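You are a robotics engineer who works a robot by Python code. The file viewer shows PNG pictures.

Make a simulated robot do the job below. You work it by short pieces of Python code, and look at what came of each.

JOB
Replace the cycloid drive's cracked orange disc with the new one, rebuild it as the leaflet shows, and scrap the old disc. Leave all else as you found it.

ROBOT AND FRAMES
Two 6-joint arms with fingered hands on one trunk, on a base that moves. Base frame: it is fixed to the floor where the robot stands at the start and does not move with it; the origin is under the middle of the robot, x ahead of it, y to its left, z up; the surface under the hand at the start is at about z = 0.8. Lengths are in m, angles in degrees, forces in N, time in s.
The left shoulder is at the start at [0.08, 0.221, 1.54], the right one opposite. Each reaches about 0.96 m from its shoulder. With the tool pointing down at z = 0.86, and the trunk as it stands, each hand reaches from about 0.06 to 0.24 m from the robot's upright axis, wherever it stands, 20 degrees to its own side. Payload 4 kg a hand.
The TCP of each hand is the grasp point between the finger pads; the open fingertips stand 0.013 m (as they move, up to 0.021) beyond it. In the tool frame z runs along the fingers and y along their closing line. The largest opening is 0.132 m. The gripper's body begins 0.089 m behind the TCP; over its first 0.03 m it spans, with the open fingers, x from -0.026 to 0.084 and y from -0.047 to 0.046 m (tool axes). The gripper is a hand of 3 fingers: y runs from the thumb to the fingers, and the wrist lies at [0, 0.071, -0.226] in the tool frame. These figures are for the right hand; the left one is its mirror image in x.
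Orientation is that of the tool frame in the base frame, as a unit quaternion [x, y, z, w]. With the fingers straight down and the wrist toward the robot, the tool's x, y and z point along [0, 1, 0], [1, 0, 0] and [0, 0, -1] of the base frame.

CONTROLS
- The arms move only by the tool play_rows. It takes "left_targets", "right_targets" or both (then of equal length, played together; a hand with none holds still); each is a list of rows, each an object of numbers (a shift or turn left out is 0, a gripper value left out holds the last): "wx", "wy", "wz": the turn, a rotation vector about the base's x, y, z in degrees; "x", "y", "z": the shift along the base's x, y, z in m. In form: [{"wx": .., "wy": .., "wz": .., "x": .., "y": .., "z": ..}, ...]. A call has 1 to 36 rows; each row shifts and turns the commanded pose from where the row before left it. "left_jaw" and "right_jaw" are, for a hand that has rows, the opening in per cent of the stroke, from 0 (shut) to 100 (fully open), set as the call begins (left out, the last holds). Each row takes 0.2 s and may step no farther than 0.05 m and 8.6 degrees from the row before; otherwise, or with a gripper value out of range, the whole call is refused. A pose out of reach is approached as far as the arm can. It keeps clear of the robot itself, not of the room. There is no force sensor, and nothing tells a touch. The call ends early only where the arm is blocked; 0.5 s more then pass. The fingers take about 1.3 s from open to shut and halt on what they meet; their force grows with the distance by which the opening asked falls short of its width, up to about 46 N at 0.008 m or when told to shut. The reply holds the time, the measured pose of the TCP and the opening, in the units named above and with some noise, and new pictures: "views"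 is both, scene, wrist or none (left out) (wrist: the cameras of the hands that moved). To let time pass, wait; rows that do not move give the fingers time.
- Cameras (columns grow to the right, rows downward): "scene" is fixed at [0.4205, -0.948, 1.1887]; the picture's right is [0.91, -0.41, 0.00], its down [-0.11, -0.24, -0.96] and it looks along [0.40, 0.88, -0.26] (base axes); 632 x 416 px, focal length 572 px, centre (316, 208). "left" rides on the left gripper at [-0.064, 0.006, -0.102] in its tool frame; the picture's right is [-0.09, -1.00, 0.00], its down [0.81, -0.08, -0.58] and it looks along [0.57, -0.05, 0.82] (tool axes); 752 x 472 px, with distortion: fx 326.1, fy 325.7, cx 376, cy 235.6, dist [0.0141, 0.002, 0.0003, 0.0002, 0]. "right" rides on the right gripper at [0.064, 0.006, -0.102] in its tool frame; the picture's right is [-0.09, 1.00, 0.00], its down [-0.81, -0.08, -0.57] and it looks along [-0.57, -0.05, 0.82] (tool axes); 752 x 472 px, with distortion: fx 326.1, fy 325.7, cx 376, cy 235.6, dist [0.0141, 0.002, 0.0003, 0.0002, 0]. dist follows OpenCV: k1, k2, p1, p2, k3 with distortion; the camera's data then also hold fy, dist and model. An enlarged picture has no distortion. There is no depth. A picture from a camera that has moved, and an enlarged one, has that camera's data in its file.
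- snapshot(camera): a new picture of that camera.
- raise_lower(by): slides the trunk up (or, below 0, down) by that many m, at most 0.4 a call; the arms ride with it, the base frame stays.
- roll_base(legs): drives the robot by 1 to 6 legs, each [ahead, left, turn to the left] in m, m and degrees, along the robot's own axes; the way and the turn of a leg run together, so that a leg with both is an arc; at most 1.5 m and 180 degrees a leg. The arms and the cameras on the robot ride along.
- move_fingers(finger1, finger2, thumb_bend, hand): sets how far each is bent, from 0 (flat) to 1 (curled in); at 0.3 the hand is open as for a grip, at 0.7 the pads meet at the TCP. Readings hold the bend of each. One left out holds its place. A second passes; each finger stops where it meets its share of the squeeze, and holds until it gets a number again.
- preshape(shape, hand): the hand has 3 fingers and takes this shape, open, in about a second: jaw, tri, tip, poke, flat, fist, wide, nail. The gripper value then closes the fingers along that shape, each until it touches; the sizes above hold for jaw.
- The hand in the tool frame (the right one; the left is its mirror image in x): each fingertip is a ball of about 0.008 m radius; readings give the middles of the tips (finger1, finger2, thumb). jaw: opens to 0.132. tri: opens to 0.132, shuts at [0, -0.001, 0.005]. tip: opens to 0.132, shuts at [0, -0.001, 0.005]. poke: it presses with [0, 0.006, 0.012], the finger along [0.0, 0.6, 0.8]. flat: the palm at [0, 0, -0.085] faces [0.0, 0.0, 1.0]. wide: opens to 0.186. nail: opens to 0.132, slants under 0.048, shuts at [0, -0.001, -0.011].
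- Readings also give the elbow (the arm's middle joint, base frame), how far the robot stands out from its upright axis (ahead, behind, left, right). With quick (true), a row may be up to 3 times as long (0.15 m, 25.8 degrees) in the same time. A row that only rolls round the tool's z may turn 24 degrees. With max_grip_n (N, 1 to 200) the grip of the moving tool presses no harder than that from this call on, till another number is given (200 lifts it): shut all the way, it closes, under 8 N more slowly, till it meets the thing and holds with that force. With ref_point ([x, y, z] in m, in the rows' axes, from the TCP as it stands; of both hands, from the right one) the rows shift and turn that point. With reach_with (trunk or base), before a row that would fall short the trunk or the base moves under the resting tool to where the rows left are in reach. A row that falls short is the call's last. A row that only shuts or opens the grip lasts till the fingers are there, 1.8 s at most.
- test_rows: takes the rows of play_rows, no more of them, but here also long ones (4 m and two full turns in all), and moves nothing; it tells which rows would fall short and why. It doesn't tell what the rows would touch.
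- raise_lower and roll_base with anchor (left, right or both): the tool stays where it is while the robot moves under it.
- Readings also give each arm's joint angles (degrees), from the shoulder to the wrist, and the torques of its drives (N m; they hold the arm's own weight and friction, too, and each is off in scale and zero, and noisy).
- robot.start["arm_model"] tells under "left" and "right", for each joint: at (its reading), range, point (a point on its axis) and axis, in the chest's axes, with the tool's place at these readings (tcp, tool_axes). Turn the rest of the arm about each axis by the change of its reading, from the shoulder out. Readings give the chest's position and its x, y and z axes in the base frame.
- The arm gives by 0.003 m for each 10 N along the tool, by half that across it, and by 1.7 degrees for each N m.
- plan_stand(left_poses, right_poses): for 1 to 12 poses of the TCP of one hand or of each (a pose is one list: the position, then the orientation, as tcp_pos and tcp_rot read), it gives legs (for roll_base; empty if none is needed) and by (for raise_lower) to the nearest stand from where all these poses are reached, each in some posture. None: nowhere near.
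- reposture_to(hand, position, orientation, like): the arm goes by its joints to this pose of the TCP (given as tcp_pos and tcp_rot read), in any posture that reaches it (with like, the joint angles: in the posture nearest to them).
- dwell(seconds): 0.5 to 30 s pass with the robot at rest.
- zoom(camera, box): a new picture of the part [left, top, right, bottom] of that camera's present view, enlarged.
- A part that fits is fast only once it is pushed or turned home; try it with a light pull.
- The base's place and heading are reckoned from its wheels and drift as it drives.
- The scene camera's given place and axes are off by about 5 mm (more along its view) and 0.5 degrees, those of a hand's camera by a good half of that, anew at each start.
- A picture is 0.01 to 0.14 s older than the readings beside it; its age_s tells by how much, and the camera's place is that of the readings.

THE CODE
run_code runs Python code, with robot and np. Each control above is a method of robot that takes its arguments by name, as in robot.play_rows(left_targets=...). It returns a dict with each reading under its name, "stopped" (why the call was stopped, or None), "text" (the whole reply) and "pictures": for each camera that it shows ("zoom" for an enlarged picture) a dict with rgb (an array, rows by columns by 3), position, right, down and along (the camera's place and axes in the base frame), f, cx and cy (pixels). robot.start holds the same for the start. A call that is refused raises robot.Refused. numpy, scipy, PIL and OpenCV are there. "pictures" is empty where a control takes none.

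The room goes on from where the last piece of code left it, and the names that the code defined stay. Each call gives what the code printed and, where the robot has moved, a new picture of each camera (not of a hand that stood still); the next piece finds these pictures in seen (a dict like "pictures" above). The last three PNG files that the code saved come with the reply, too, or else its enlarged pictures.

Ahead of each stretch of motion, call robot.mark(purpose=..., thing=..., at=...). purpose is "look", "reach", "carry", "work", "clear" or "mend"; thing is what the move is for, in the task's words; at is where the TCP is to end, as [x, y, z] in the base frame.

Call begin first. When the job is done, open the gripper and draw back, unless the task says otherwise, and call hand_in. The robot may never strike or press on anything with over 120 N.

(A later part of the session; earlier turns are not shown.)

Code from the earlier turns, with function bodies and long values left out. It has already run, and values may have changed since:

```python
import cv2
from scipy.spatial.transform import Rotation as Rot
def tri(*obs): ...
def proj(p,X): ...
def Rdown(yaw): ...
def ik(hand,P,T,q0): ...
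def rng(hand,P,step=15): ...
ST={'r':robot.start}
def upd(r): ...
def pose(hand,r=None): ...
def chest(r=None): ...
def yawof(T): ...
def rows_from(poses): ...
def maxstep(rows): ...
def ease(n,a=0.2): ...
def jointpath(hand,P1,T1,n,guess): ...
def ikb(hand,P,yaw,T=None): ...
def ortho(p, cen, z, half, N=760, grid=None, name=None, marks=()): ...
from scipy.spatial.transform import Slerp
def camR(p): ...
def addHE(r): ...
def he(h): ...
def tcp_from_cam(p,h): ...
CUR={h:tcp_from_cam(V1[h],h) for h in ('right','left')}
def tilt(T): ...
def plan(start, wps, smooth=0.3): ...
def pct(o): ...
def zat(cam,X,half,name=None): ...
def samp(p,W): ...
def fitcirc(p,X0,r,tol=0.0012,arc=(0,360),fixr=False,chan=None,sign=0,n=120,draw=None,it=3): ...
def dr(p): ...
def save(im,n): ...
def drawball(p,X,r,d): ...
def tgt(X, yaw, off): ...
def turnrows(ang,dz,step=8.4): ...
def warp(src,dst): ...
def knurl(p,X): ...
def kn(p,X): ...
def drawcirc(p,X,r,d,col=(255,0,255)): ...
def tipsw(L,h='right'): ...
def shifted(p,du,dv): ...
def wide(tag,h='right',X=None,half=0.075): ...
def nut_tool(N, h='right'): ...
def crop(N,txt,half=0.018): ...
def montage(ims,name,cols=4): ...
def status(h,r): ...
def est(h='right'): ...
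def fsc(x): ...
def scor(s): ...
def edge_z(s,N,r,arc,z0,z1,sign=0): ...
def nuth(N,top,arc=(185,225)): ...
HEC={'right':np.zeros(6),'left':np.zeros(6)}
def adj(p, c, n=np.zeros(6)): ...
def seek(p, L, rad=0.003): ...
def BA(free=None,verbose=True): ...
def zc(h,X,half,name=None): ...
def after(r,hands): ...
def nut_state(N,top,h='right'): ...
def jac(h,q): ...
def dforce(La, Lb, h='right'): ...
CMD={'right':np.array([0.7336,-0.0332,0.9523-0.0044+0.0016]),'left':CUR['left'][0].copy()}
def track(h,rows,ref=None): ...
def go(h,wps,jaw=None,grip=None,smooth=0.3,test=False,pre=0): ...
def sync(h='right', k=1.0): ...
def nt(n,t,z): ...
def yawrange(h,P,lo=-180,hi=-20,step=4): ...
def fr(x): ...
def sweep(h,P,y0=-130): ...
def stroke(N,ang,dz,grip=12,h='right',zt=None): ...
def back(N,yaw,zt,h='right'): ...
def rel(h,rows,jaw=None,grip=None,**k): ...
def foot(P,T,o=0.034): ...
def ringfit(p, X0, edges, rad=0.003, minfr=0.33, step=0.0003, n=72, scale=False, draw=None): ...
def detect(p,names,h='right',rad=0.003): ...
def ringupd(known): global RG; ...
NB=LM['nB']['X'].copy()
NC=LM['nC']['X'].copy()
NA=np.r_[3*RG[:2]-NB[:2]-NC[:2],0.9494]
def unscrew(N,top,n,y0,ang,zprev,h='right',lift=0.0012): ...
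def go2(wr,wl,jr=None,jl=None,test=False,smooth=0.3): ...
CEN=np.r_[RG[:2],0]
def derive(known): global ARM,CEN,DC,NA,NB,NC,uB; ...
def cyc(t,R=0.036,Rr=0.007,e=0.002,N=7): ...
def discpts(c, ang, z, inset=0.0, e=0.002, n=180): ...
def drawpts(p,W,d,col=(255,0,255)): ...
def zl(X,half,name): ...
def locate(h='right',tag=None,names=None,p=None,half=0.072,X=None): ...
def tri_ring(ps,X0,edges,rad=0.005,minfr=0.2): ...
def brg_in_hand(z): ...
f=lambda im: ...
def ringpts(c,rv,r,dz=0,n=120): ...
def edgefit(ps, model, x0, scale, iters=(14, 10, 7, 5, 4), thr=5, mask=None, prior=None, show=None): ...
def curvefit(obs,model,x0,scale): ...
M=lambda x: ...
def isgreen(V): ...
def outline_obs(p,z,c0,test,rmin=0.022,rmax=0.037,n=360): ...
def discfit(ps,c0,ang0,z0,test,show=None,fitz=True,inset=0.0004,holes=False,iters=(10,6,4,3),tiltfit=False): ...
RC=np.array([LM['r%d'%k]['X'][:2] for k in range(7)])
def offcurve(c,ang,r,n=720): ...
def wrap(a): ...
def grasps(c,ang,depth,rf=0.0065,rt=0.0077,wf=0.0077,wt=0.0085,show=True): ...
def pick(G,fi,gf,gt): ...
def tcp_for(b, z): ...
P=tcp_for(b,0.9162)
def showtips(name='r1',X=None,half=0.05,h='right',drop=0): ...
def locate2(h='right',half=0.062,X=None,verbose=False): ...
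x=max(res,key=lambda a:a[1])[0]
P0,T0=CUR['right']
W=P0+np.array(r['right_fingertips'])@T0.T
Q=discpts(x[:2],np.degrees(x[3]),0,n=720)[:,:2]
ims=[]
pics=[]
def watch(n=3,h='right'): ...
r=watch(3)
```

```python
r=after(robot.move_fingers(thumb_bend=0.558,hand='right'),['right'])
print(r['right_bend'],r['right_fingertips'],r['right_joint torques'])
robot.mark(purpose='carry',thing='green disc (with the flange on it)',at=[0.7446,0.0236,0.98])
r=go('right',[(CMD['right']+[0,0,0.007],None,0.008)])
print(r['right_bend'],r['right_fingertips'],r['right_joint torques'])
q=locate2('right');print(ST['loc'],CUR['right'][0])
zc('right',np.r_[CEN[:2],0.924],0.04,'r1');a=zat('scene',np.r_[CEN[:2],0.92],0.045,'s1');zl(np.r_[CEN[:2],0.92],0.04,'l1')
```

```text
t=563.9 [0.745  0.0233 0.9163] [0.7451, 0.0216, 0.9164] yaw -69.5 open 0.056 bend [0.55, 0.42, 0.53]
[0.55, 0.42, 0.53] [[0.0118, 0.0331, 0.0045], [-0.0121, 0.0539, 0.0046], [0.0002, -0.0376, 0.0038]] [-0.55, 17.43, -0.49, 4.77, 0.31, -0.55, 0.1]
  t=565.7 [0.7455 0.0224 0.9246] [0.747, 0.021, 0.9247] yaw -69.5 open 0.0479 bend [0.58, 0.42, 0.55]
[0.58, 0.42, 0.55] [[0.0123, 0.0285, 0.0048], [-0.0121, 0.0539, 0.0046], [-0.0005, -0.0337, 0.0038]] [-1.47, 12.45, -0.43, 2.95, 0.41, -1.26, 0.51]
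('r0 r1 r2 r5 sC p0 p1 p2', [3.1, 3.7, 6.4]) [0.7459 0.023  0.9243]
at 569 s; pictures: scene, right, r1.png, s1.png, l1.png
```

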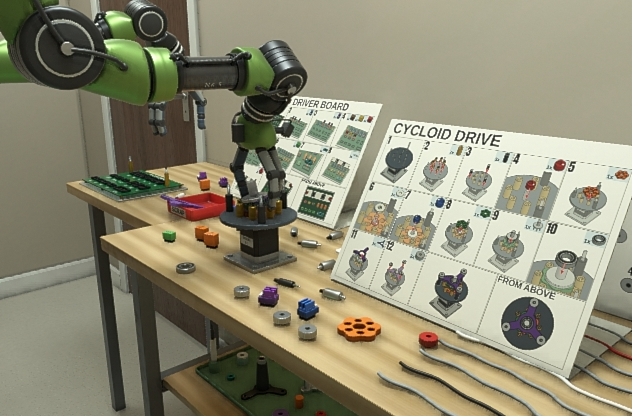

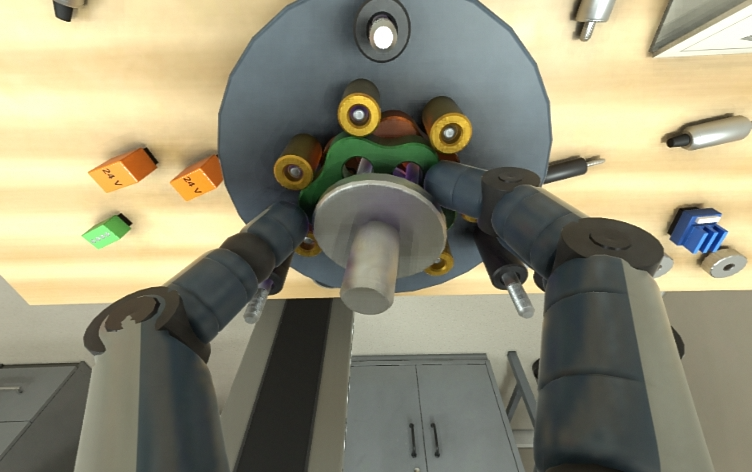

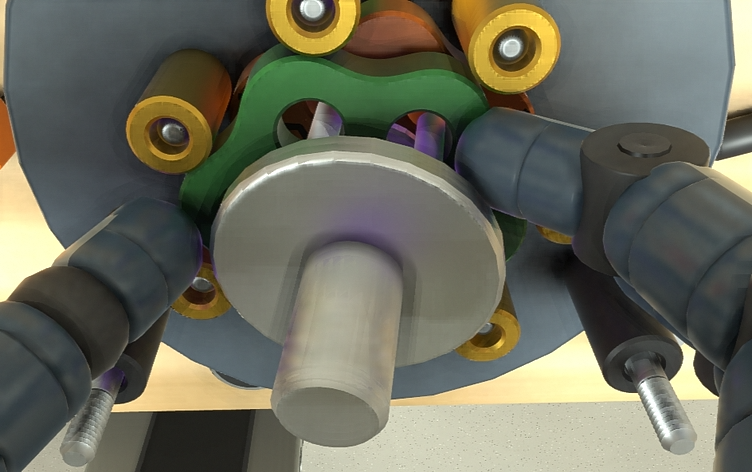

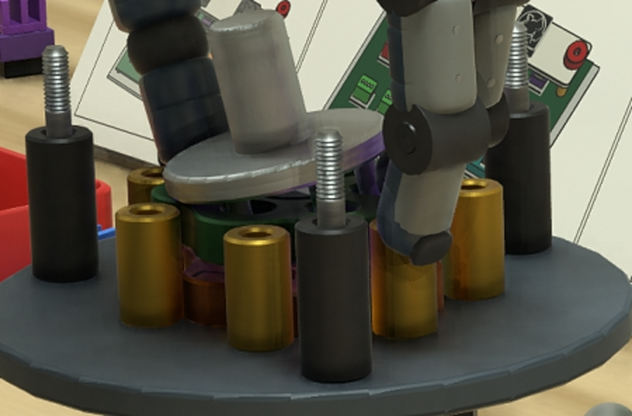

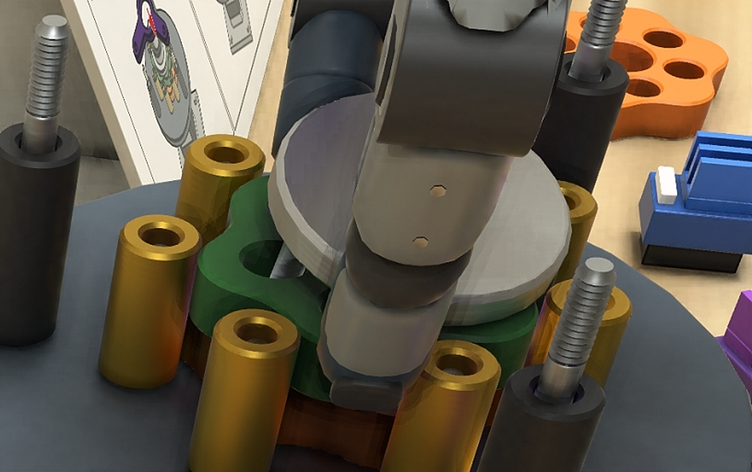

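```python
robot.mark(purpose='mend',thing='green disc (pinch slipped)',at=P.tolist())
r=after(robot.move_fingers(finger1=0.515,thumb_bend=0.515,hand='right'),['right'])
print(r['right_bend'],r['right_fingertips'],r['right_joint torques'])
q=locate2('right');print(ST['loc'],CUR['right'][0],CMD['right'])
ql=locate2('left',0.065);print(ST['loc'])
ar=zc('right',np.r_[CEN[:2],0.917],0.036);al=zc('left',np.r_[CEN[:2],0.917],0.03)
res=[discfit([ar,al],CEN[:2]+0.002*np.array([np.cos(np.radians(a)),np.sin(np.radians(a))]),12.4-(a-132.4)/6,0.9174,isgreen,tiltfit=True) for a in (60,100,140,180)]
for x,n,N in res: print(x,np.degrees(x[3]),n,N)
x=max(res,key=lambda a:a[1])[0]
x,n,N=discfit([ar,al],x[:2],np.degrees(x[3]),x[2],isgreen,tiltfit=True,show='fit');print(x,np.degrees(x[3]),n,N)
a=zat('scene',np.r_[CEN[:2],0.92],0.045,'s1')
```

```text
t=569.8 [0.7436 0.0223 0.9236] [0.745, 0.0222, 0.9248] yaw -69.5 open 0.0651 bend [0.51, 0.42, 0.51]
[0.51, 0.42, 0.51] [[0.0123, 0.0402, 0.0053], [-0.0121, 0.0539, 0.0046], [0.0001, -0.0401, 0.0039]] [0.67, 19.81, -0.56, 5.13, 0.21, -0.33, 0.01]
('r0 r1 r3 r5 r6 p0 p1 p2 p6', [1.7, 2.0, 2.3]) [0.7443 0.023  0.9234] [0.7436 0.0225 0.9241]
('r0 r1 r2 r3 r4 r5 sB sC', [1.0, 1.0, 1.1])
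[ 0.7465  0.0202  0.9177  0.3881 -0.0004 -0.0126  0.0295] 22.238234625835084 55 89
[ 0.7451  0.0204  0.9171  0.2418  0.     -0.0067 -0.023 ] 13.851667827534271 82 168
[ 0.7446  0.0204  0.9173  0.1764 -0.0003  0.002  -0.004 ] 10.104257185332251 110 191
[ 0.7442  0.0202  0.9175  0.1731  0.     -0.0099 -0.0072] 9.916692916866284 119 193
[ 0.7445  0.0204  0.9174  0.1816 -0.0002 -0.0052 -0.0052] 10.405421083307967 96 189
at 570 s; pictures: scene, right, fit.png, s1.png
```

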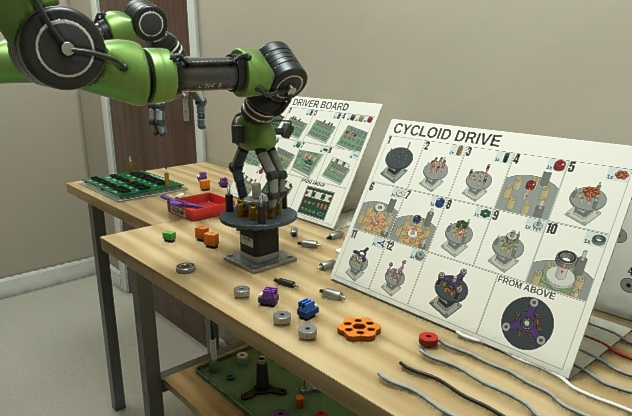

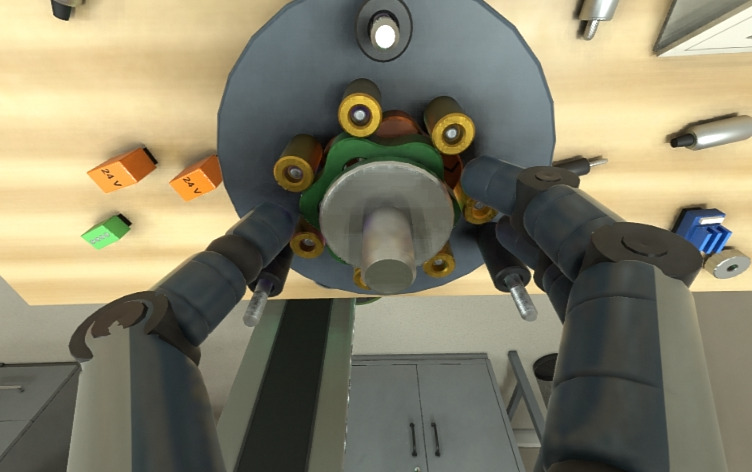

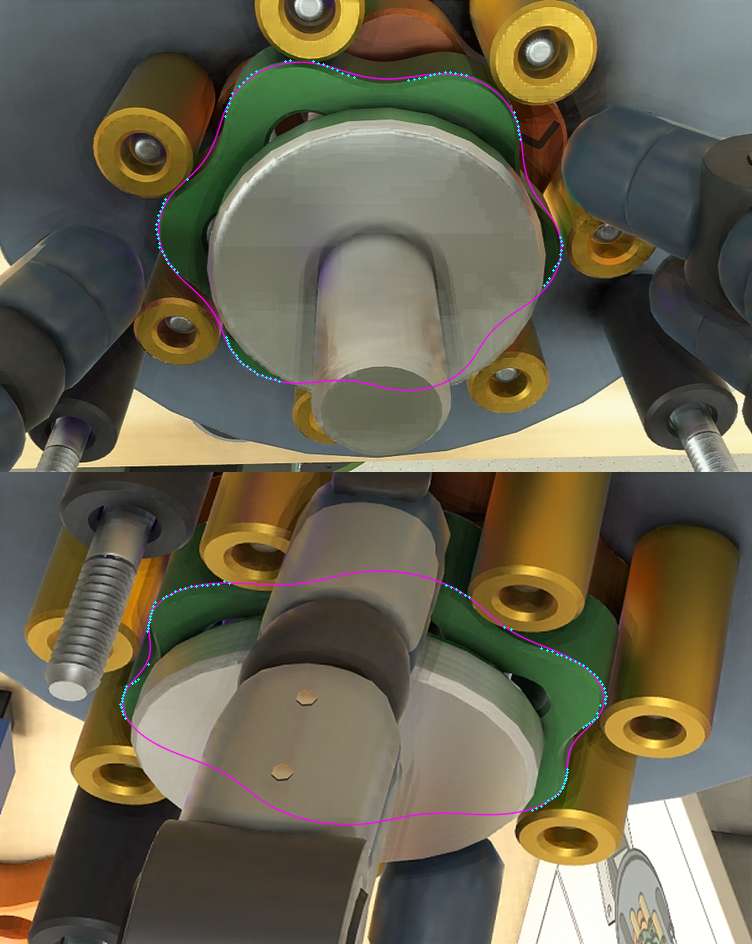

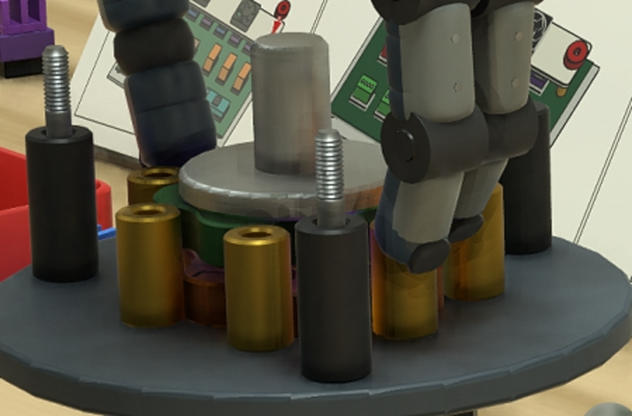

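```python
t=tri_ring([q,ql],np.r_[CEN[:2]-[0.002,0],0.9247],[(0.0243,0,None)],rad=0.005);print(t)
GD=x.copy();GG=grasps(GD[:2],np.degrees(GD[3]),0.008,show=False);b=pick(GG,1,-47.6,106.7);print({k:np.round(v,4) for k,v in b.items()})
P=tcp_for(b,0.9148)
Tg=Rdown(b['yaw'])@Rot.from_euler('x',-1.5,degrees=True).as_matrix()
print('thumb z',(Tg@[0,-0.035,0.004])[2],'finger z',(Tg@[0.012,0.034,0.005])[2])
off=CUR['right'][0]-CMD['right'];off[2]=-0.0012;print(P,off)
r=go('right',[(P-off,Tg,0.02)],grip=36)
q=locate2('right');print(ST['loc'],CUR['right'][0],CMD['right'],r['right_joint torques'])
r=after(robot.move_fingers(finger1=0.6,thumb_bend=0.56,hand='right'),['right'])
print(r['right_bend'],r['right_fingertips'],r['right_joint torques'])
r=watch(4)
q=locate2('right');print(ST['loc'],CUR['right'][0])
zc('right',np.r_[CEN[:2],0.917],0.04,'r1');a=zat('scene',np.r_[CEN[:2],0.915],0.045,'s1')
```

```text
(array([0.7447, 0.0183, 0.9247]), 1.0, np.float64(0.3472222222222222))
    (array([0.7432, 0.0179, 0.9247]), 1.0, np.float64(0.3611111111111111))
(array([0.7437, 0.0178, 0.9242]), [0.0006, 0.0006])
{'cost': np.float64(9.3551), 'gf': np.float64(-47.5843), 'gt': np.float64(106.7014), 'fi': np.int64(1), 'F': array([ 0.7678, -0.004 ]), 'T': array([0.7325, 0.0568]), 'yaw': np.float64(-69.6733), 'e1': np.float64(-0.3359), 'e2': np.float64(-3.8845), 'cf': np.float64(0.0001), 'ct': np.float64(0.0003), 'L': np.float64(0.0703), 'cx': np.float64(-0.0013), 'aF': np.float64(3.1846), 'aT': np.float64(37.936)}
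thumb z -0.004914822490677789 finger z -0.004108270382410099
[0.7448 0.0234 0.9148] [ 0.0007  0.0005 -0.0012]
  t=571.1 [0.7454 0.0228 0.9158] [0.7456, 0.0241, 0.9163] yaw -69.6 open 0.0652 bend [0.51, 0.42, 0.51]
('r0 r1 r2 r3 r5 r6 p0 p1 p2', [1.3, 1.4, 2.9]) [0.7452 0.0237 0.916 ] [0.7441 0.0229 0.916 ] [0.61, 18.6, -0.44, 5.24, 0.15, -0.28, -0.04]
  t=572.5 [0.7488 0.0234 0.9159] [0.7473, 0.0217, 0.9171] yaw -69.7 open 0.0464 bend [0.59, 0.42, 0.55]
[0.59, 0.42, 0.55] [[0.0124, 0.0258, 0.0056], [-0.0121, 0.0539, 0.0046], [-0.0007, -0.0353, 0.0051]] [-0.52, 12.94, -0.35, 3.41, 0.42, -1.85, 0.53]
573.2 [0.7486, 0.0218, 0.9181] [0.6, 0.42, 0.55] [[0.0119, 0.0249, 0.0059], [-0.0121, 0.0539, 0.0046], [-0.0006, -0.0343, 0.0041]] [-1.97, 11.6, -0.71, 3.3, 0.43, -2.56, 0.82]
573.8 [0.7484, 0.022, 0.9176] [0.6, 0.42, 0.55] [[0.012, 0.0251, 0.0041], [-0.0121, 0.0539, 0.0046], [-0.0006, -0.0343, 0.0041]] [-1.21, 12.23, -0.39, 3.27, 0.15, -2.64, 0.87]
574.4 [0.749, 0.0216, 0.9185] [0.6, 0.42, 0.55] [[0.0121, 0.0239, 0.0066], [-0.0121, 0.0539, 0.0046], [-0.0002, -0.0349, 0.0032]] [-2.06, 11.14, -0.52, 2.78, 0.49, -2.45, 0.84]
575.0 [0.7477, 0.0228, 0.9157] [0.6, 0.42, 0.55] [[0.0124, 0.0256, 0.0033], [-0.0121, 0.0539, 0.0046], [0.0004, -0.032, 0.0044]] [-0.66, 13.53, -0.36, 3.93, 0.18, -2.09, 0.68]
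  t=575.0 [0.7471 0.0236 0.9161] [0.7477, 0.0228, 0.9157] yaw -69.7 open 0.0458 bend [0.6, 0.42, 0.55]
('r0 r1 r2 r3 r5 p0 p1 p2', [2.1, 2.4, 4.1]) [0.7481 0.024  0.9176]
at 578 s; pictures: scene, right, r1.png, s1.png
```

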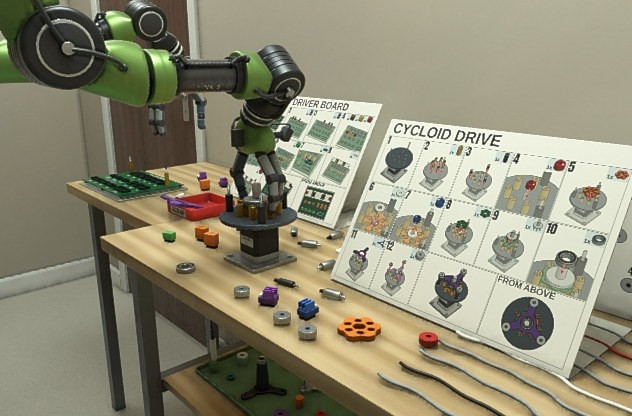

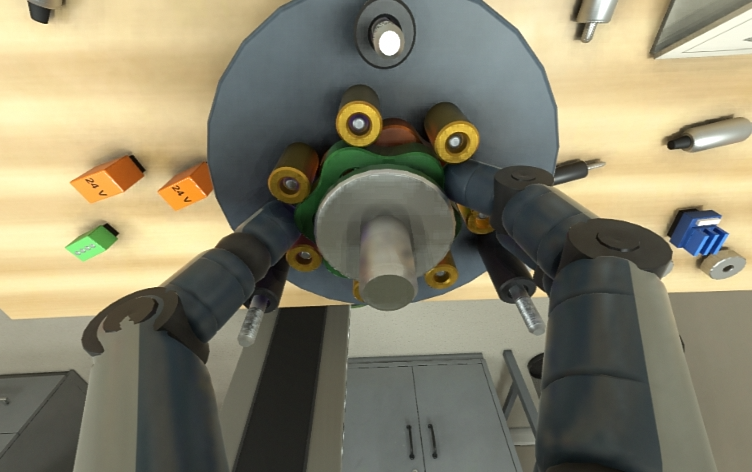

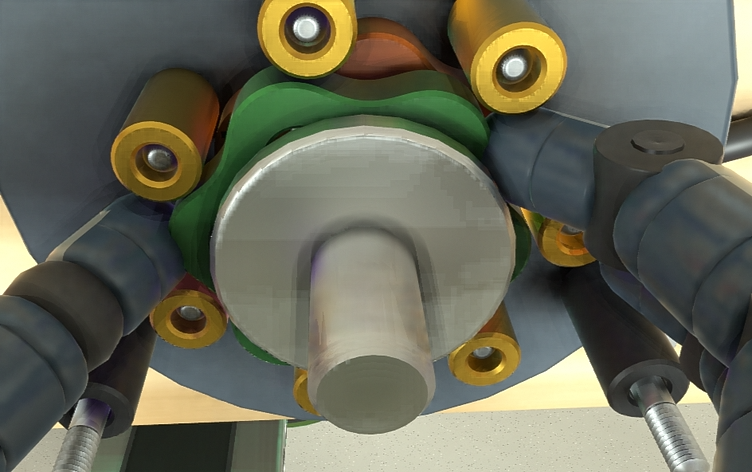

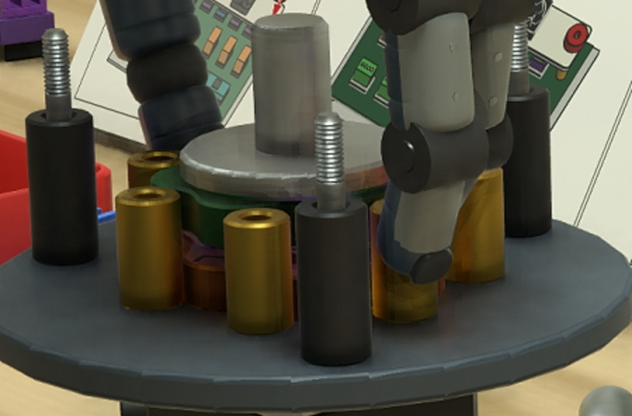

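```python
ims=[]
for i in range(2):
    r=rel('right',[{}])
    print(r['right_bend'],r['right_fingertips'],r['right_joint torques'])
    p=adj(r['pictures']['right'],HEC['right']);P0,T0=tcp_from_cam(r['pictures']['right'],'right')
    im=np.clip(p['rgb']*1.4,0,255).astype(np.uint8)
    k=3;pp=dict(p)
    big=cv2.resize(im,None,fx=k,fy=k,interpolation=cv2.INTER_CUBIC)
    for w in P0+np.array(r['right_fingertips'])@T0.T:
        u,v=proj(p,w)[0];d=(w-p['position'])@p['along'];cv2.circle(big,(int(u*k),int(v*k)),int(0.008*p['f']/d*k),(255,255,0),1)
    ims.append(big[100*k:290*k,220*k:560*k])
save(np.vstack(ims),'r1')
zl(np.r_[CEN[:2],0.915],0.04,'l1')
```

```text
t=578.6 [0.7447 0.0237 0.9162] [0.7443, 0.0217, 0.9178] yaw -69.6 open 0.0554 bend [0.55, 0.42, 0.54]
[0.55, 0.42, 0.54] [[0.0117, 0.033, 0.0061], [-0.0121, 0.0539, 0.0046], [0.0003, -0.0372, 0.0044]] [-0.02, 16.87, -0.14, 4.36, 0.12, -0.2, -0.04]
  t=579.1 [0.7453 0.0226 0.9168] [0.7443, 0.0217, 0.9176] yaw -69.5 open 0.0554 bend [0.55, 0.42, 0.54]
[0.55, 0.42, 0.54] [[0.0117, 0.033, 0.0061], [-0.0121, 0.0539, 0.0046], [0.0003, -0.0372, 0.0044]] [0.06, 16.91, -0.48, 4.79, 0.14, -0.15, 0.03]
at 579 s; pictures: scene, r1.png, l1.png
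```

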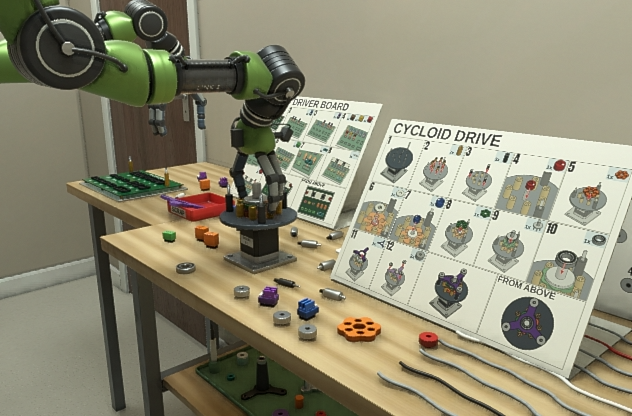

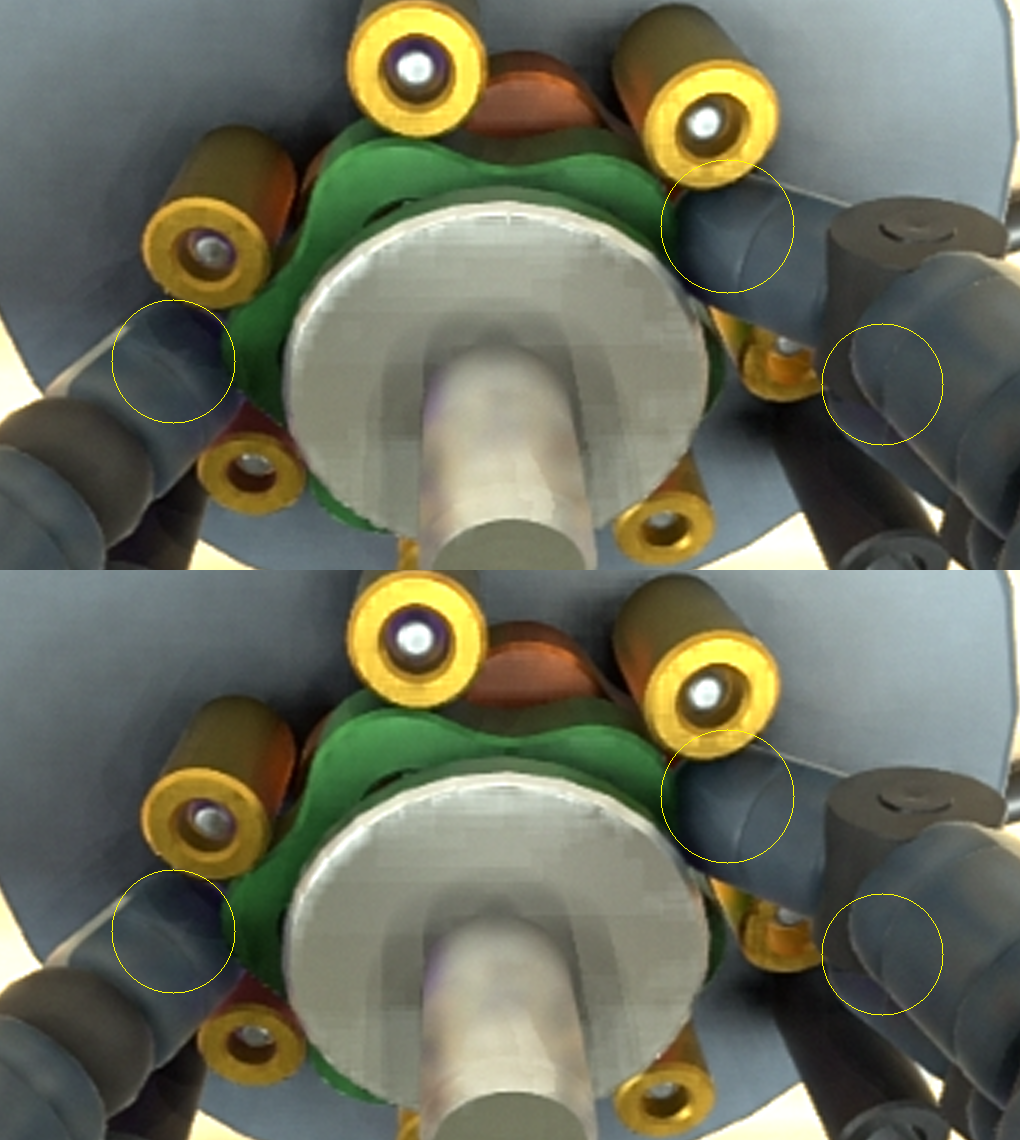

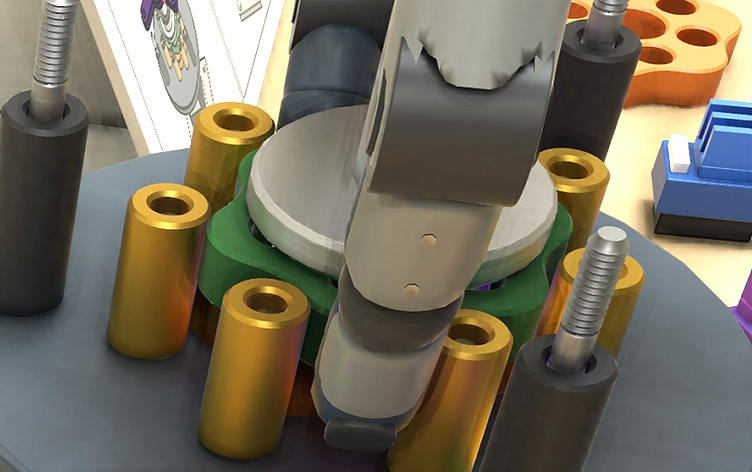

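```python
robot.mark(purpose='carry',thing='green disc (with the flange on it)',at=[0.7446,0.0236,0.98])
ims=[]
for i in range(3):
    r=rel('right',[{'z':0.001},{'z':0.001}])
    print(r['right_bend'],r['right_fingertips'],r['right_joint torques'])
    ims.append(zat('scene',np.r_[CEN[:2],0.917],0.035)['rgb'])
    if r['right_fingertips'][0][1]<0.030: break
save(np.vstack(ims),'seq')
```

```text
t=580.3 [0.7462 0.0227 0.9186] [0.7476, 0.0221, 0.9193] yaw -69.6 open 0.0471 bend [0.59, 0.42, 0.55]
[0.59, 0.42, 0.55] [[0.0124, 0.0273, 0.0066], [-0.0121, 0.0539, 0.0046], [0.0005, -0.0358, 0.004]] [-0.32, 14.99, -0.73, 3.85, 0.15, -1.13, 0.33]
at 581 s; pictures: scene, right, seq.png
```

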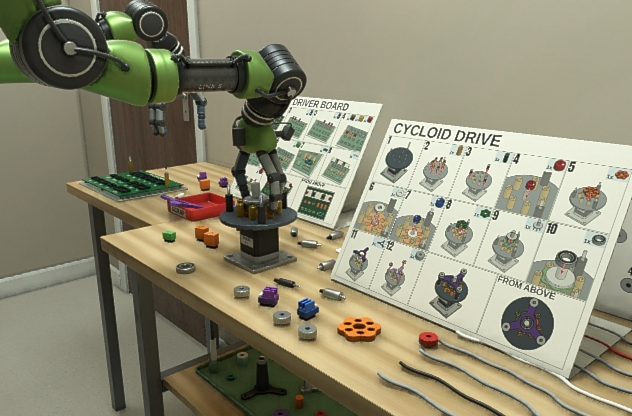

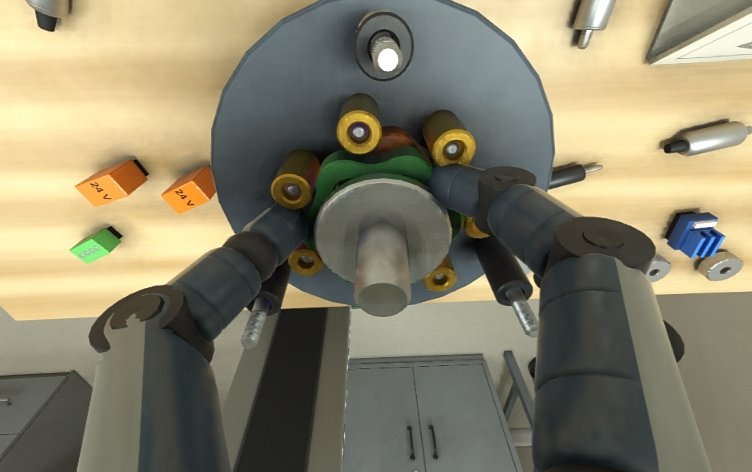

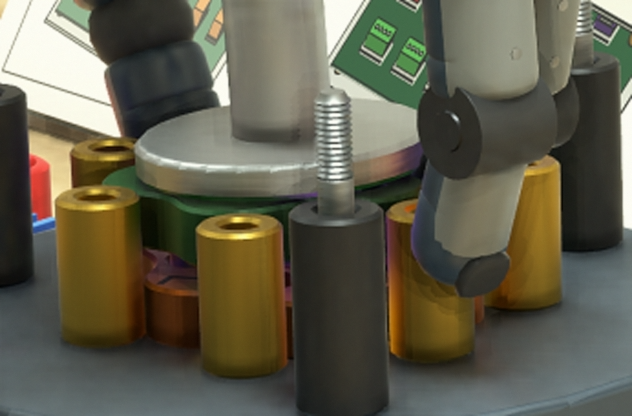

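```python
r=after(robot.dwell(seconds=0.5),['right']);print(r['right_bend'],r['right_fingertips'],r['right_joint torques'])
q=locate2('right');print(ST['loc'],CUR['right'][0],CMD['right'])
ql=locate2('left',0.065);print(ST['loc'])
ar=zc('right',np.r_[CEN[:2],0.917],0.036);al=zc('left',np.r_[CEN[:2],0.917],0.03)
def discsearch(ps,z0,test,**k):
    res=[discfit(ps,CEN[:2]+0.002*np.array([np.cos(np.radians(a)),np.sin(np.radians(a))]),12.4-(a-132.4)/6,z0,test,**k) for a in range(-20,340,45)]
    res.sort(key=lambda a:-a[1])
    for x,n,N in res[:3]: print(x,round(np.degrees(x[3]),1),n,N)
    return res[0][0]
x=discsearch([ar,al],0.9185,isgreen,tiltfit=True)
P0,T0=CUR['right'];W=P0+np.array(r['right_fingertips'])@T0.T
ims=[]
for p in (ar,al):
    im=np.clip(p['rgb']*1.3,0,255).astype(np.uint8);R=Rot.from_rotvec([x[5],x[6],0]).as_matrix()
    drawpts(p,(discpts(x[:2],np.degrees(x[3]),x[2],inset=0.0002)-x[:3])@R.T+x[:3],im)
    for w in W[[0,2]]: drawball(p,w,0.008,im)
    ims.append(im)
save(np.vstack(ims),'fit')
Q=discpts(x[:2],np.degrees(x[3]),0,n=720)[:,:2];print(W,'ball centre to disc edge',[round(np.linalg.norm(Q-w[:2],axis=1).min()*1e3,1) for w in W])
print([np.round((np.sort(np.linalg.norm(RC-w[:2],axis=1))[:2]-0.007)*1e3,1) for w in W])
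```

```text
t=584.0 [0.7481 0.0244 0.9188] [0.7484, 0.0225, 0.9186] yaw -69.7 open 0.0452 bend [0.59, 0.42, 0.56]
[0.59, 0.42, 0.56] [[0.0111, 0.0249, 0.0077], [-0.0121, 0.0539, 0.0046], [-0.0004, -0.0336, 0.005]] [-1.02, 11.63, -0.56, 3.16, 0.34, -2.13, 0.72]
('r0 r1 r2 r3 r5 sC p0 p1 p2', [1.9, 2.2, 4.7]) [0.7474 0.0243 0.9179] [0.7441 0.0229 0.918 ]
('r0 r1 r2 r3 r4 r5 sB sC', [0.9, 1.3, 1.4])
[ 0.7445  0.0201  0.9182  0.332  -0.0002 -0.0454  0.0133] 19.0 60 115
[0.7463 0.0204 0.9181 0.4723 0.0001 0.0164 0.0639] 27.1 48 91
[ 0.7486  0.0182  0.9239  0.5543 -0.0004 -0.2847 -0.1134] 31.8 44 92
[[ 0.7665  0.0046  0.9108]
 [ 0.7548 -0.0306  0.9147]
 [ 0.7354  0.0555  0.912 ]] ball centre to disc edge [np.float64(0.5), np.float64(20.9), np.float64(5.7)]
[array([ 5.8, 15.9]), array([ 7.8, 28.5]), array([ 9.1, 10.2])]
at 585 s; pictures: scene, right, fit.png
```

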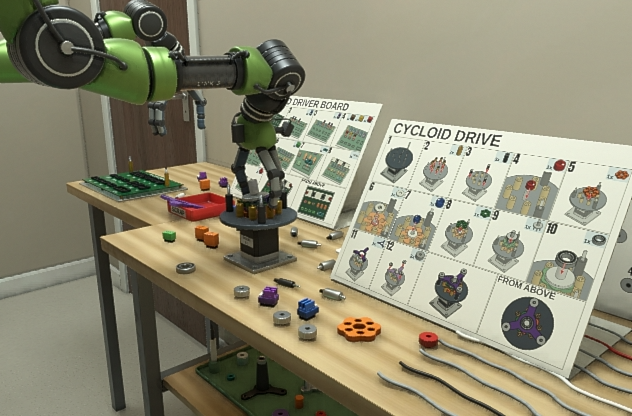

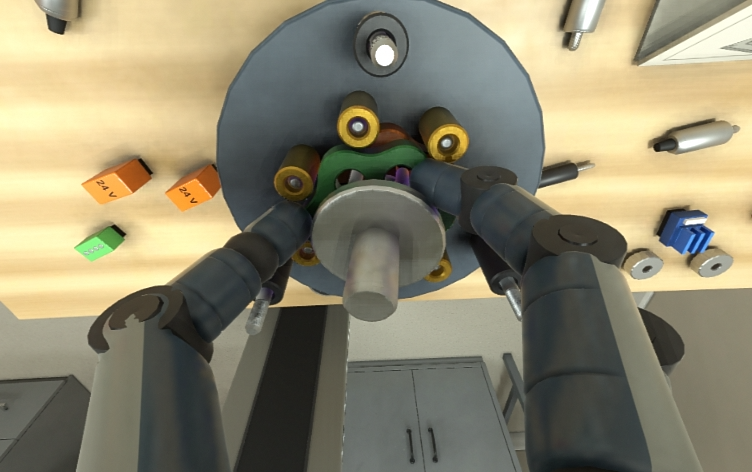

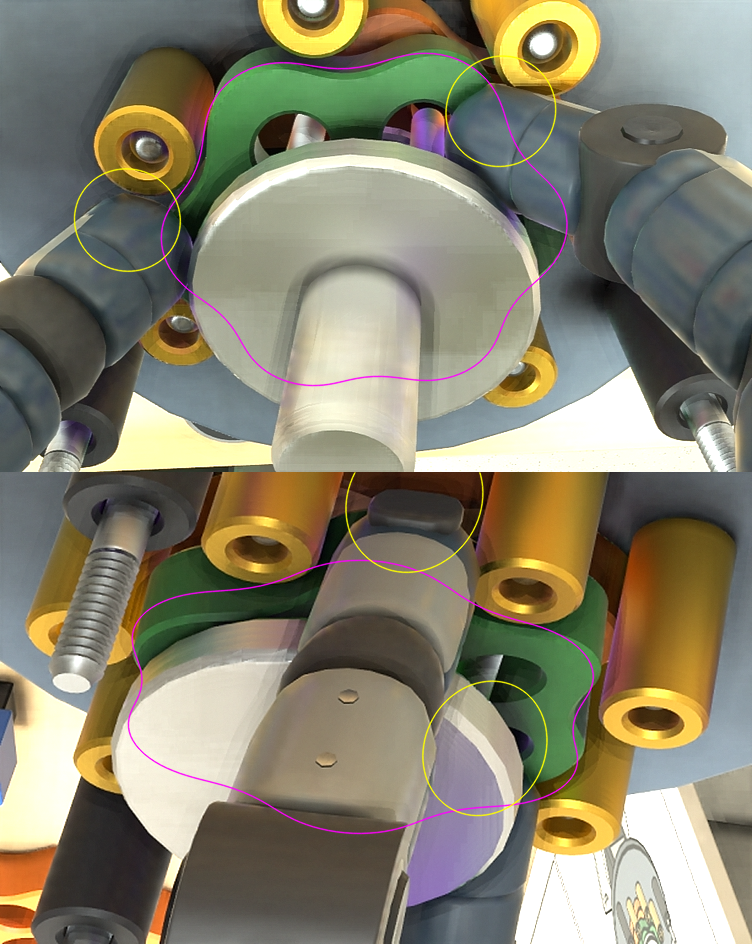

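```python
robot.mark(purpose='mend',thing='green disc (let go of the failed pinch)',at=CMD['right'].tolist())
r=after(robot.move_fingers(finger1=0.51,thumb_bend=0.51,hand='right'),['right'])
print(r['right_bend'],r['right_fingertips'],r['right_joint torques'])
q=locate2('right');print(ST['loc'],CUR['right'][0],CMD['right'])
ql=locate2('left',0.065);print(ST['loc'])
ar=zc('right',np.r_[CEN[:2],0.917],0.036);al=zc('left',np.r_[CEN[:2],0.917],0.03)
x=discsearch([ar,al],0.9174,isgreen,tiltfit=True)
x,n,N=discfit([ar,al],x[:2],np.degrees(x[3]),x[2],isgreen,tiltfit=True,show='fit');print(x,np.degrees(x[3]),n,N)
t=tri_ring([ar,al],np.r_[CEN[:2],0.9247],[(0.0243,0,None)],rad=0.005);print(t)
a=zat('scene',np.r_[CEN[:2],0.92],0.045,'s1')
```

```text
t=586.3 [0.7452 0.024  0.9163] [0.745, 0.0231, 0.9172] yaw -69.7 open 0.0664 bend [0.51, 0.42, 0.51]
[0.51, 0.42, 0.51] [[0.0118, 0.0403, 0.005], [-0.0121, 0.0539, 0.0046], [0.0003, -0.0408, 0.004]] [0.32, 19.72, -0.6, 5.13, 0.22, -0.41, 0.04]
('r0 r1 r2 r3 r5 r6 p0 p1 p2 p6', [1.5, 2.1, 2.3]) [0.745  0.0233 0.9168] [0.7441 0.0229 0.918 ]
('r0 r1 r2 r3 r4 r5 sB sC', [1.0, 1.4, 1.6])
[ 0.7449  0.0207  0.9173  0.2084 -0.0003  0.0041 -0.0038] 11.9 125 189
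[ 0.7445  0.0207  0.9176  0.2259 -0.     -0.0117 -0.0119] 12.9 123 213
[ 0.7461  0.0216  0.9187  0.3143 -0.     -0.0407 -0.0675] 18.0 75 147
[ 0.7449  0.0207  0.9174  0.2095 -0.0003  0.001  -0.0025] 12.001129336897328 131 191
    (array([0.7462, 0.0192, 0.9247]), 1.0, np.float64(0.4305555555555556))
    (array([0.7451, 0.0201, 0.9247]), 1.0, np.float64(0.20833333333333334))
(array([0.7456, 0.0189, 0.924 ]), [0.0002, 0.0002])
at 586 s; pictures: scene, right, fit.png, s1.png
```

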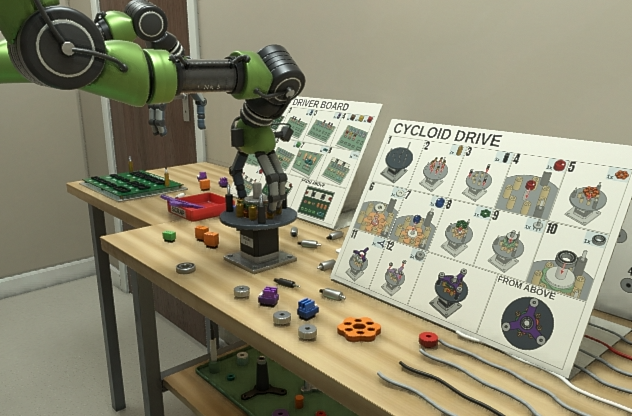

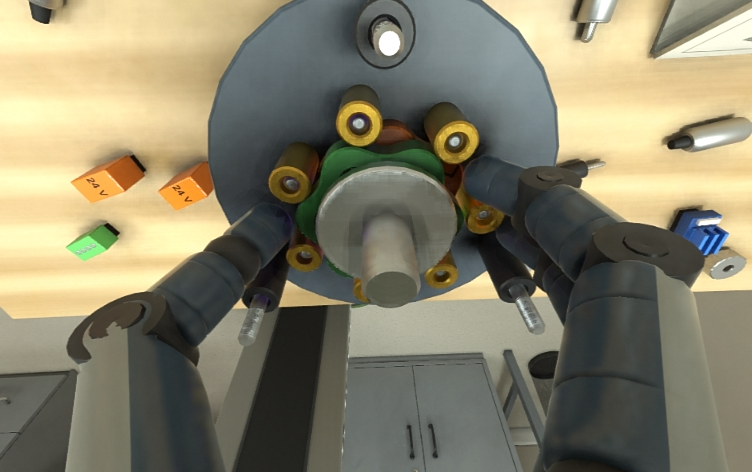

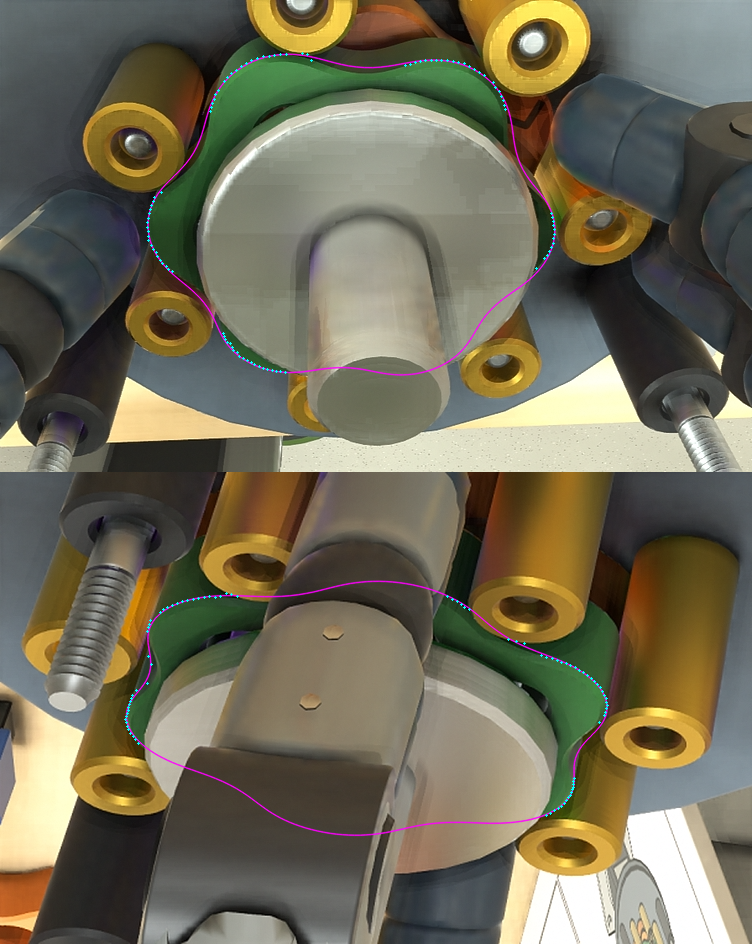

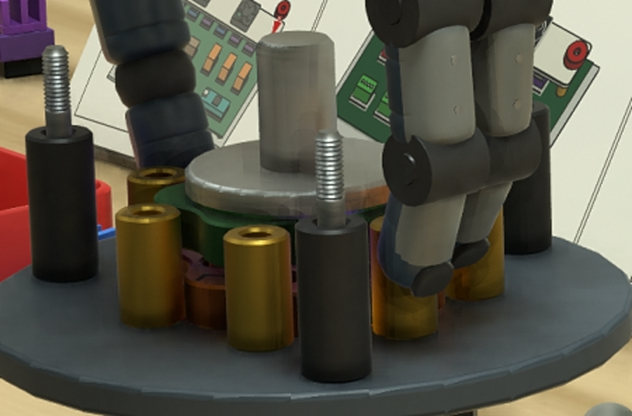

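```python
def yF(b): return 0.0236-0.168*(b-0.6)
def yT(b): return -0.0256+0.168*(b-0.6)
def digit(P,T,k,b):
    # centre line points and radii of one digit (0,1: fingers, 2: thumb) in the jaw curve
    if k<2:
        tip=np.array([0.012*(1-2*k),yF(b),0.005]);s=np.radians(22+(b-0.52)*135);u=np.array([0,np.sin(s),-np.cos(s)])
        pts=[tip+u*t for t in np.linspace(0.0012,0.027,8)];rad=[0.0074]*6+[0.0088]*2
        s2=s-np.radians(8);u2=np.array([0,np.sin(s2),-np.cos(s2)])
        pts+=[pts[7]+u2*t for t in (0.01,0.02,0.03)];rad+=[0.009]*3
    else:
        tip=np.array([0,yT(b),0.004]);s=np.radians(7+(b-0.55)*160);u=np.array([0,-np.sin(s),-np.cos(s)])
        pts=[tip+u*t for t in np.linspace(0.001,0.022,7)];rad=[0.008]+[0.0087]*6
        s2=s+np.radians(10);u2=np.array([0,-np.sin(s2),-np.cos(s2)])
        pts+=[pts[6]+u2*t for t in (0.01,0.02,0.03)];rad+=[0.0095]*3
    return P+np.array(pts)@T.T,np.array(rad)
def cyl_d(W,c,R,z0,z1):
    dr=np.linalg.norm(W[:,:2]-np.array(c[:2]),axis=1)-R;dz=np.maximum(z0-W[:,2],W[:,2]-z1)
    return np.where((dr>0)|(dz>0),np.hypot(np.maximum(dr,0),np.maximum(dz,0)),np.maximum(dr,dz))
OB={'r%d'%k:(RC[k],0.007,0.8935,0.9187) for k in range(7)}
for nm,N_ in (('A',NA),('B',NB),('C',NC)): OB['sp'+nm]=(N_,0.0068,0.8935,0.928);OB['st'+nm]=(N_,0.003,0.8935,0.9465)
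OB['plate']=(CEN,0.072,0.887,0.8935)
def clear(P,T,bends,extra={}):
    out=[]
    for k in range(3):
        W,rad=digit(P,T,k,bends[k]);d={n:(cyl_d(W,*o)-rad).min() for n,o in {**OB,**extra}.items()}
        out.append(' '.join('%s %.1f'%(n,v*1e3) for n,v in sorted(d.items(),key=lambda a:a[1])[:3]))
    return ' | '.join(out)
C=np.array([0.7459,0.019]);phi=-47.6;u=np.array([np.cos(np.radians(phi)),np.sin(np.radians(phi))])
FLX={'rim':(C,0.0247,0.9197,0.9247),'shaft':(C,0.0083,0.9247,0.9525)}
TH=Rdown(phi-15.0)@Rot.from_euler('x',19.5,degrees=True).as_matrix()
tw=np.r_[C+0.001*u-0.016*u,0.9324];PH=tw-TH@[0,yT(0.615),0.004]
fw=PH+TH@[0.012,yF(0.6),0.005];print(PH,'finger',fw,(fw[:2]-C)@u,np.cross(u,fw[:2]-C))
for bb in ((0.51,0.42,0.51),(0.565,0.42,0.58),(0.6,0.42,0.615)): print(bb,clear(PH,TH,bb,FLX))
P0,T0=CUR['right'];print('now',clear(P0,T0,(0.51,0.42,0.51),FLX))
f0=P0+T0@[0.012,0.0403,0.005];f1=PH+TH@[0.012,0.0403,0.005];print(f0,f1)
sl=Slerp([0,1],Rot.from_matrix([T0,TH]));WP=[]
for s in (0.25,0.5,0.75,1):
    T_=sl(s).as_matrix();f=f0+(f1-f0)*s+[0,0,0.003*np.sin(np.pi*s)];P_=f-T_@[0.012,0.0403,0.005];WP.append((P_,T_));print(s,clear(P_,T_,(0.51,0.42,0.51),FLX))
off=CUR['right'][0]-CMD['right']
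go('right',[(P_-off,T_,0.02) for P_,T_ in WP]+[(PH-off+[0,0,0.07],TH,0.05)],test=True)
```

```text
[0.7464 0.0096 0.9285] finger [ 0.7665 -0.0032  0.9159] 0.030286551686672894 0.0002888192124865987
(0.51, 0.42, 0.51) r6 2.9 r0 8.2 plate 10.8 | plate 5.9 r6 9.9 spA 12.1 | rim 7.9 shaft 8.6 r3 12.5
(0.565, 0.42, 0.58) r6 0.6 r0 2.9 rim 5.4 | plate 5.9 r6 9.9 spA 12.1 | shaft 1.0 rim 2.7 r3 10.8
(0.6, 0.42, 0.615) rim -0.2 r6 0.8 r0 1.1 | plate 5.9 r6 9.9 spA 12.1 | shaft -2.7 rim 0.7 r3 12.3
now r6 0.7 r0 3.0 rim 6.4 | r6 1.8 spA 7.2 stA 10.1 | r3 2.9 r2 6.1 plate 11.3
[ 0.7703 -0.0104  0.9127] [ 0.7738 -0.0171  0.9103]
0.25 r6 0.9 r0 4.1 rim 7.6 | r6 3.8 spA 8.1 stA 11.9 | r3 0.7 r2 7.4 rim 8.8
0.5 r6 1.3 r0 5.4 rim 9.4 | r6 5.9 spA 9.3 plate 12.8 | r3 3.6 rim 7.2 r2 10.9
0.75 r6 2.0 r0 6.7 rim 11.6 | r6 7.9 plate 10.0 spA 10.7 | rim 6.8 r3 8.4 spC 13.5
1 r6 2.9 r0 8.2 plate 10.8 | plate 5.9 r6 9.9 spA 12.1 | rim 7.9 shaft 8.6 r3 12.5
14 every row is in reach
at 586 s; pictures: scene
```

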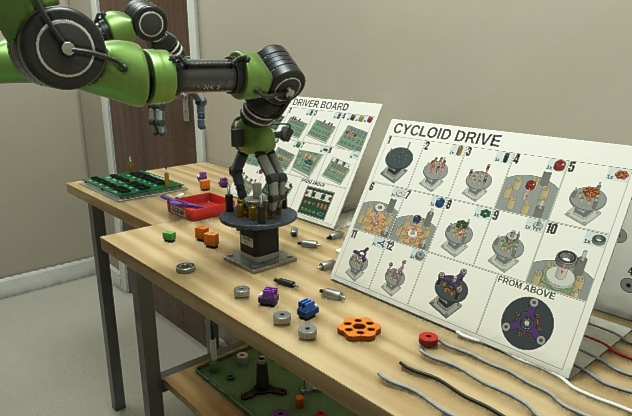

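```python
robot.mark(purpose='reach',thing='output flange',at=PH.tolist())
r=go('right',[(P_-off,T_,0.02) for P_,T_ in WP],grip=200)
q=locate2('right');print(ST['loc'],CUR['right'][0],CMD['right'],PH,r['right_joint torques'])
print(np.degrees(Rot.from_matrix(TH.T@CUR['right'][1]).as_rotvec()))
r=after(robot.move_fingers(finger1=0.56,thumb_bend=0.575,hand='right'),['right'])
print(r['right_bend'],r['right_fingertips'],r['right_joint torques'])
q=locate2('right');print(ST['loc'],CUR['right'][0])
W,a=showtips(X=np.r_[C,0.925],half=0.04);print(W,[( (w[:2]-C)@u,np.cross(u,w[:2]-C)) for w in W])
a=zat('scene',np.r_[CEN[:2],0.925],0.04,'s1');zl(np.r_[CEN[:2],0.925],0.04,'l1')
```

```text
t=588.2 [0.746  0.0089 0.9292] [0.7469, 0.0092, 0.9302] yaw -62.4 open 0.0656 bend [0.51, 0.42, 0.51]
('r0 r1 r2 r3 r6 p0 p1 p6', [1.3, 1.4, 2.9]) [0.7463 0.0102 0.9293] [0.7455 0.0092 0.9296] [0.7464 0.0096 0.9285] [1.16, 21.9, -0.58, 5.01, 0.46, -0.75, -0.09]
[-0.2271 -0.316  -0.2427]
  t=589.0 [0.7461 0.009  0.9292] [0.7469, 0.0092, 0.9302] yaw -62.4 open 0.0484 bend [0.56, 0.42, 0.56]
[0.56, 0.42, 0.56] [[0.0112, 0.0323, 0.005], [-0.0121, 0.0539, 0.0046], [0.0001, -0.031, 0.0037]] [0.18, 20.9, -0.71, 5.08, 0.36, -0.63, 0.01]
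('r0 r1 r2 r5 r6 p0 p1 p6', [1.7, 1.9, 2.4]) [0.7463 0.0103 0.9293]
[[ 0.7696 -0.0101  0.9139]
 [ 0.7585 -0.0391  0.9072]
 [ 0.7323  0.0373  0.936 ]] [(np.float64(0.03744296375877283), array(-0.0021)), (np.float64(0.0513741945399018), array(-0.0299)), (np.float64(-0.022745523955749587), array(0.0023))]
at 589 s; pictures: scene, right, r1.png, s1.png, l1.png
```

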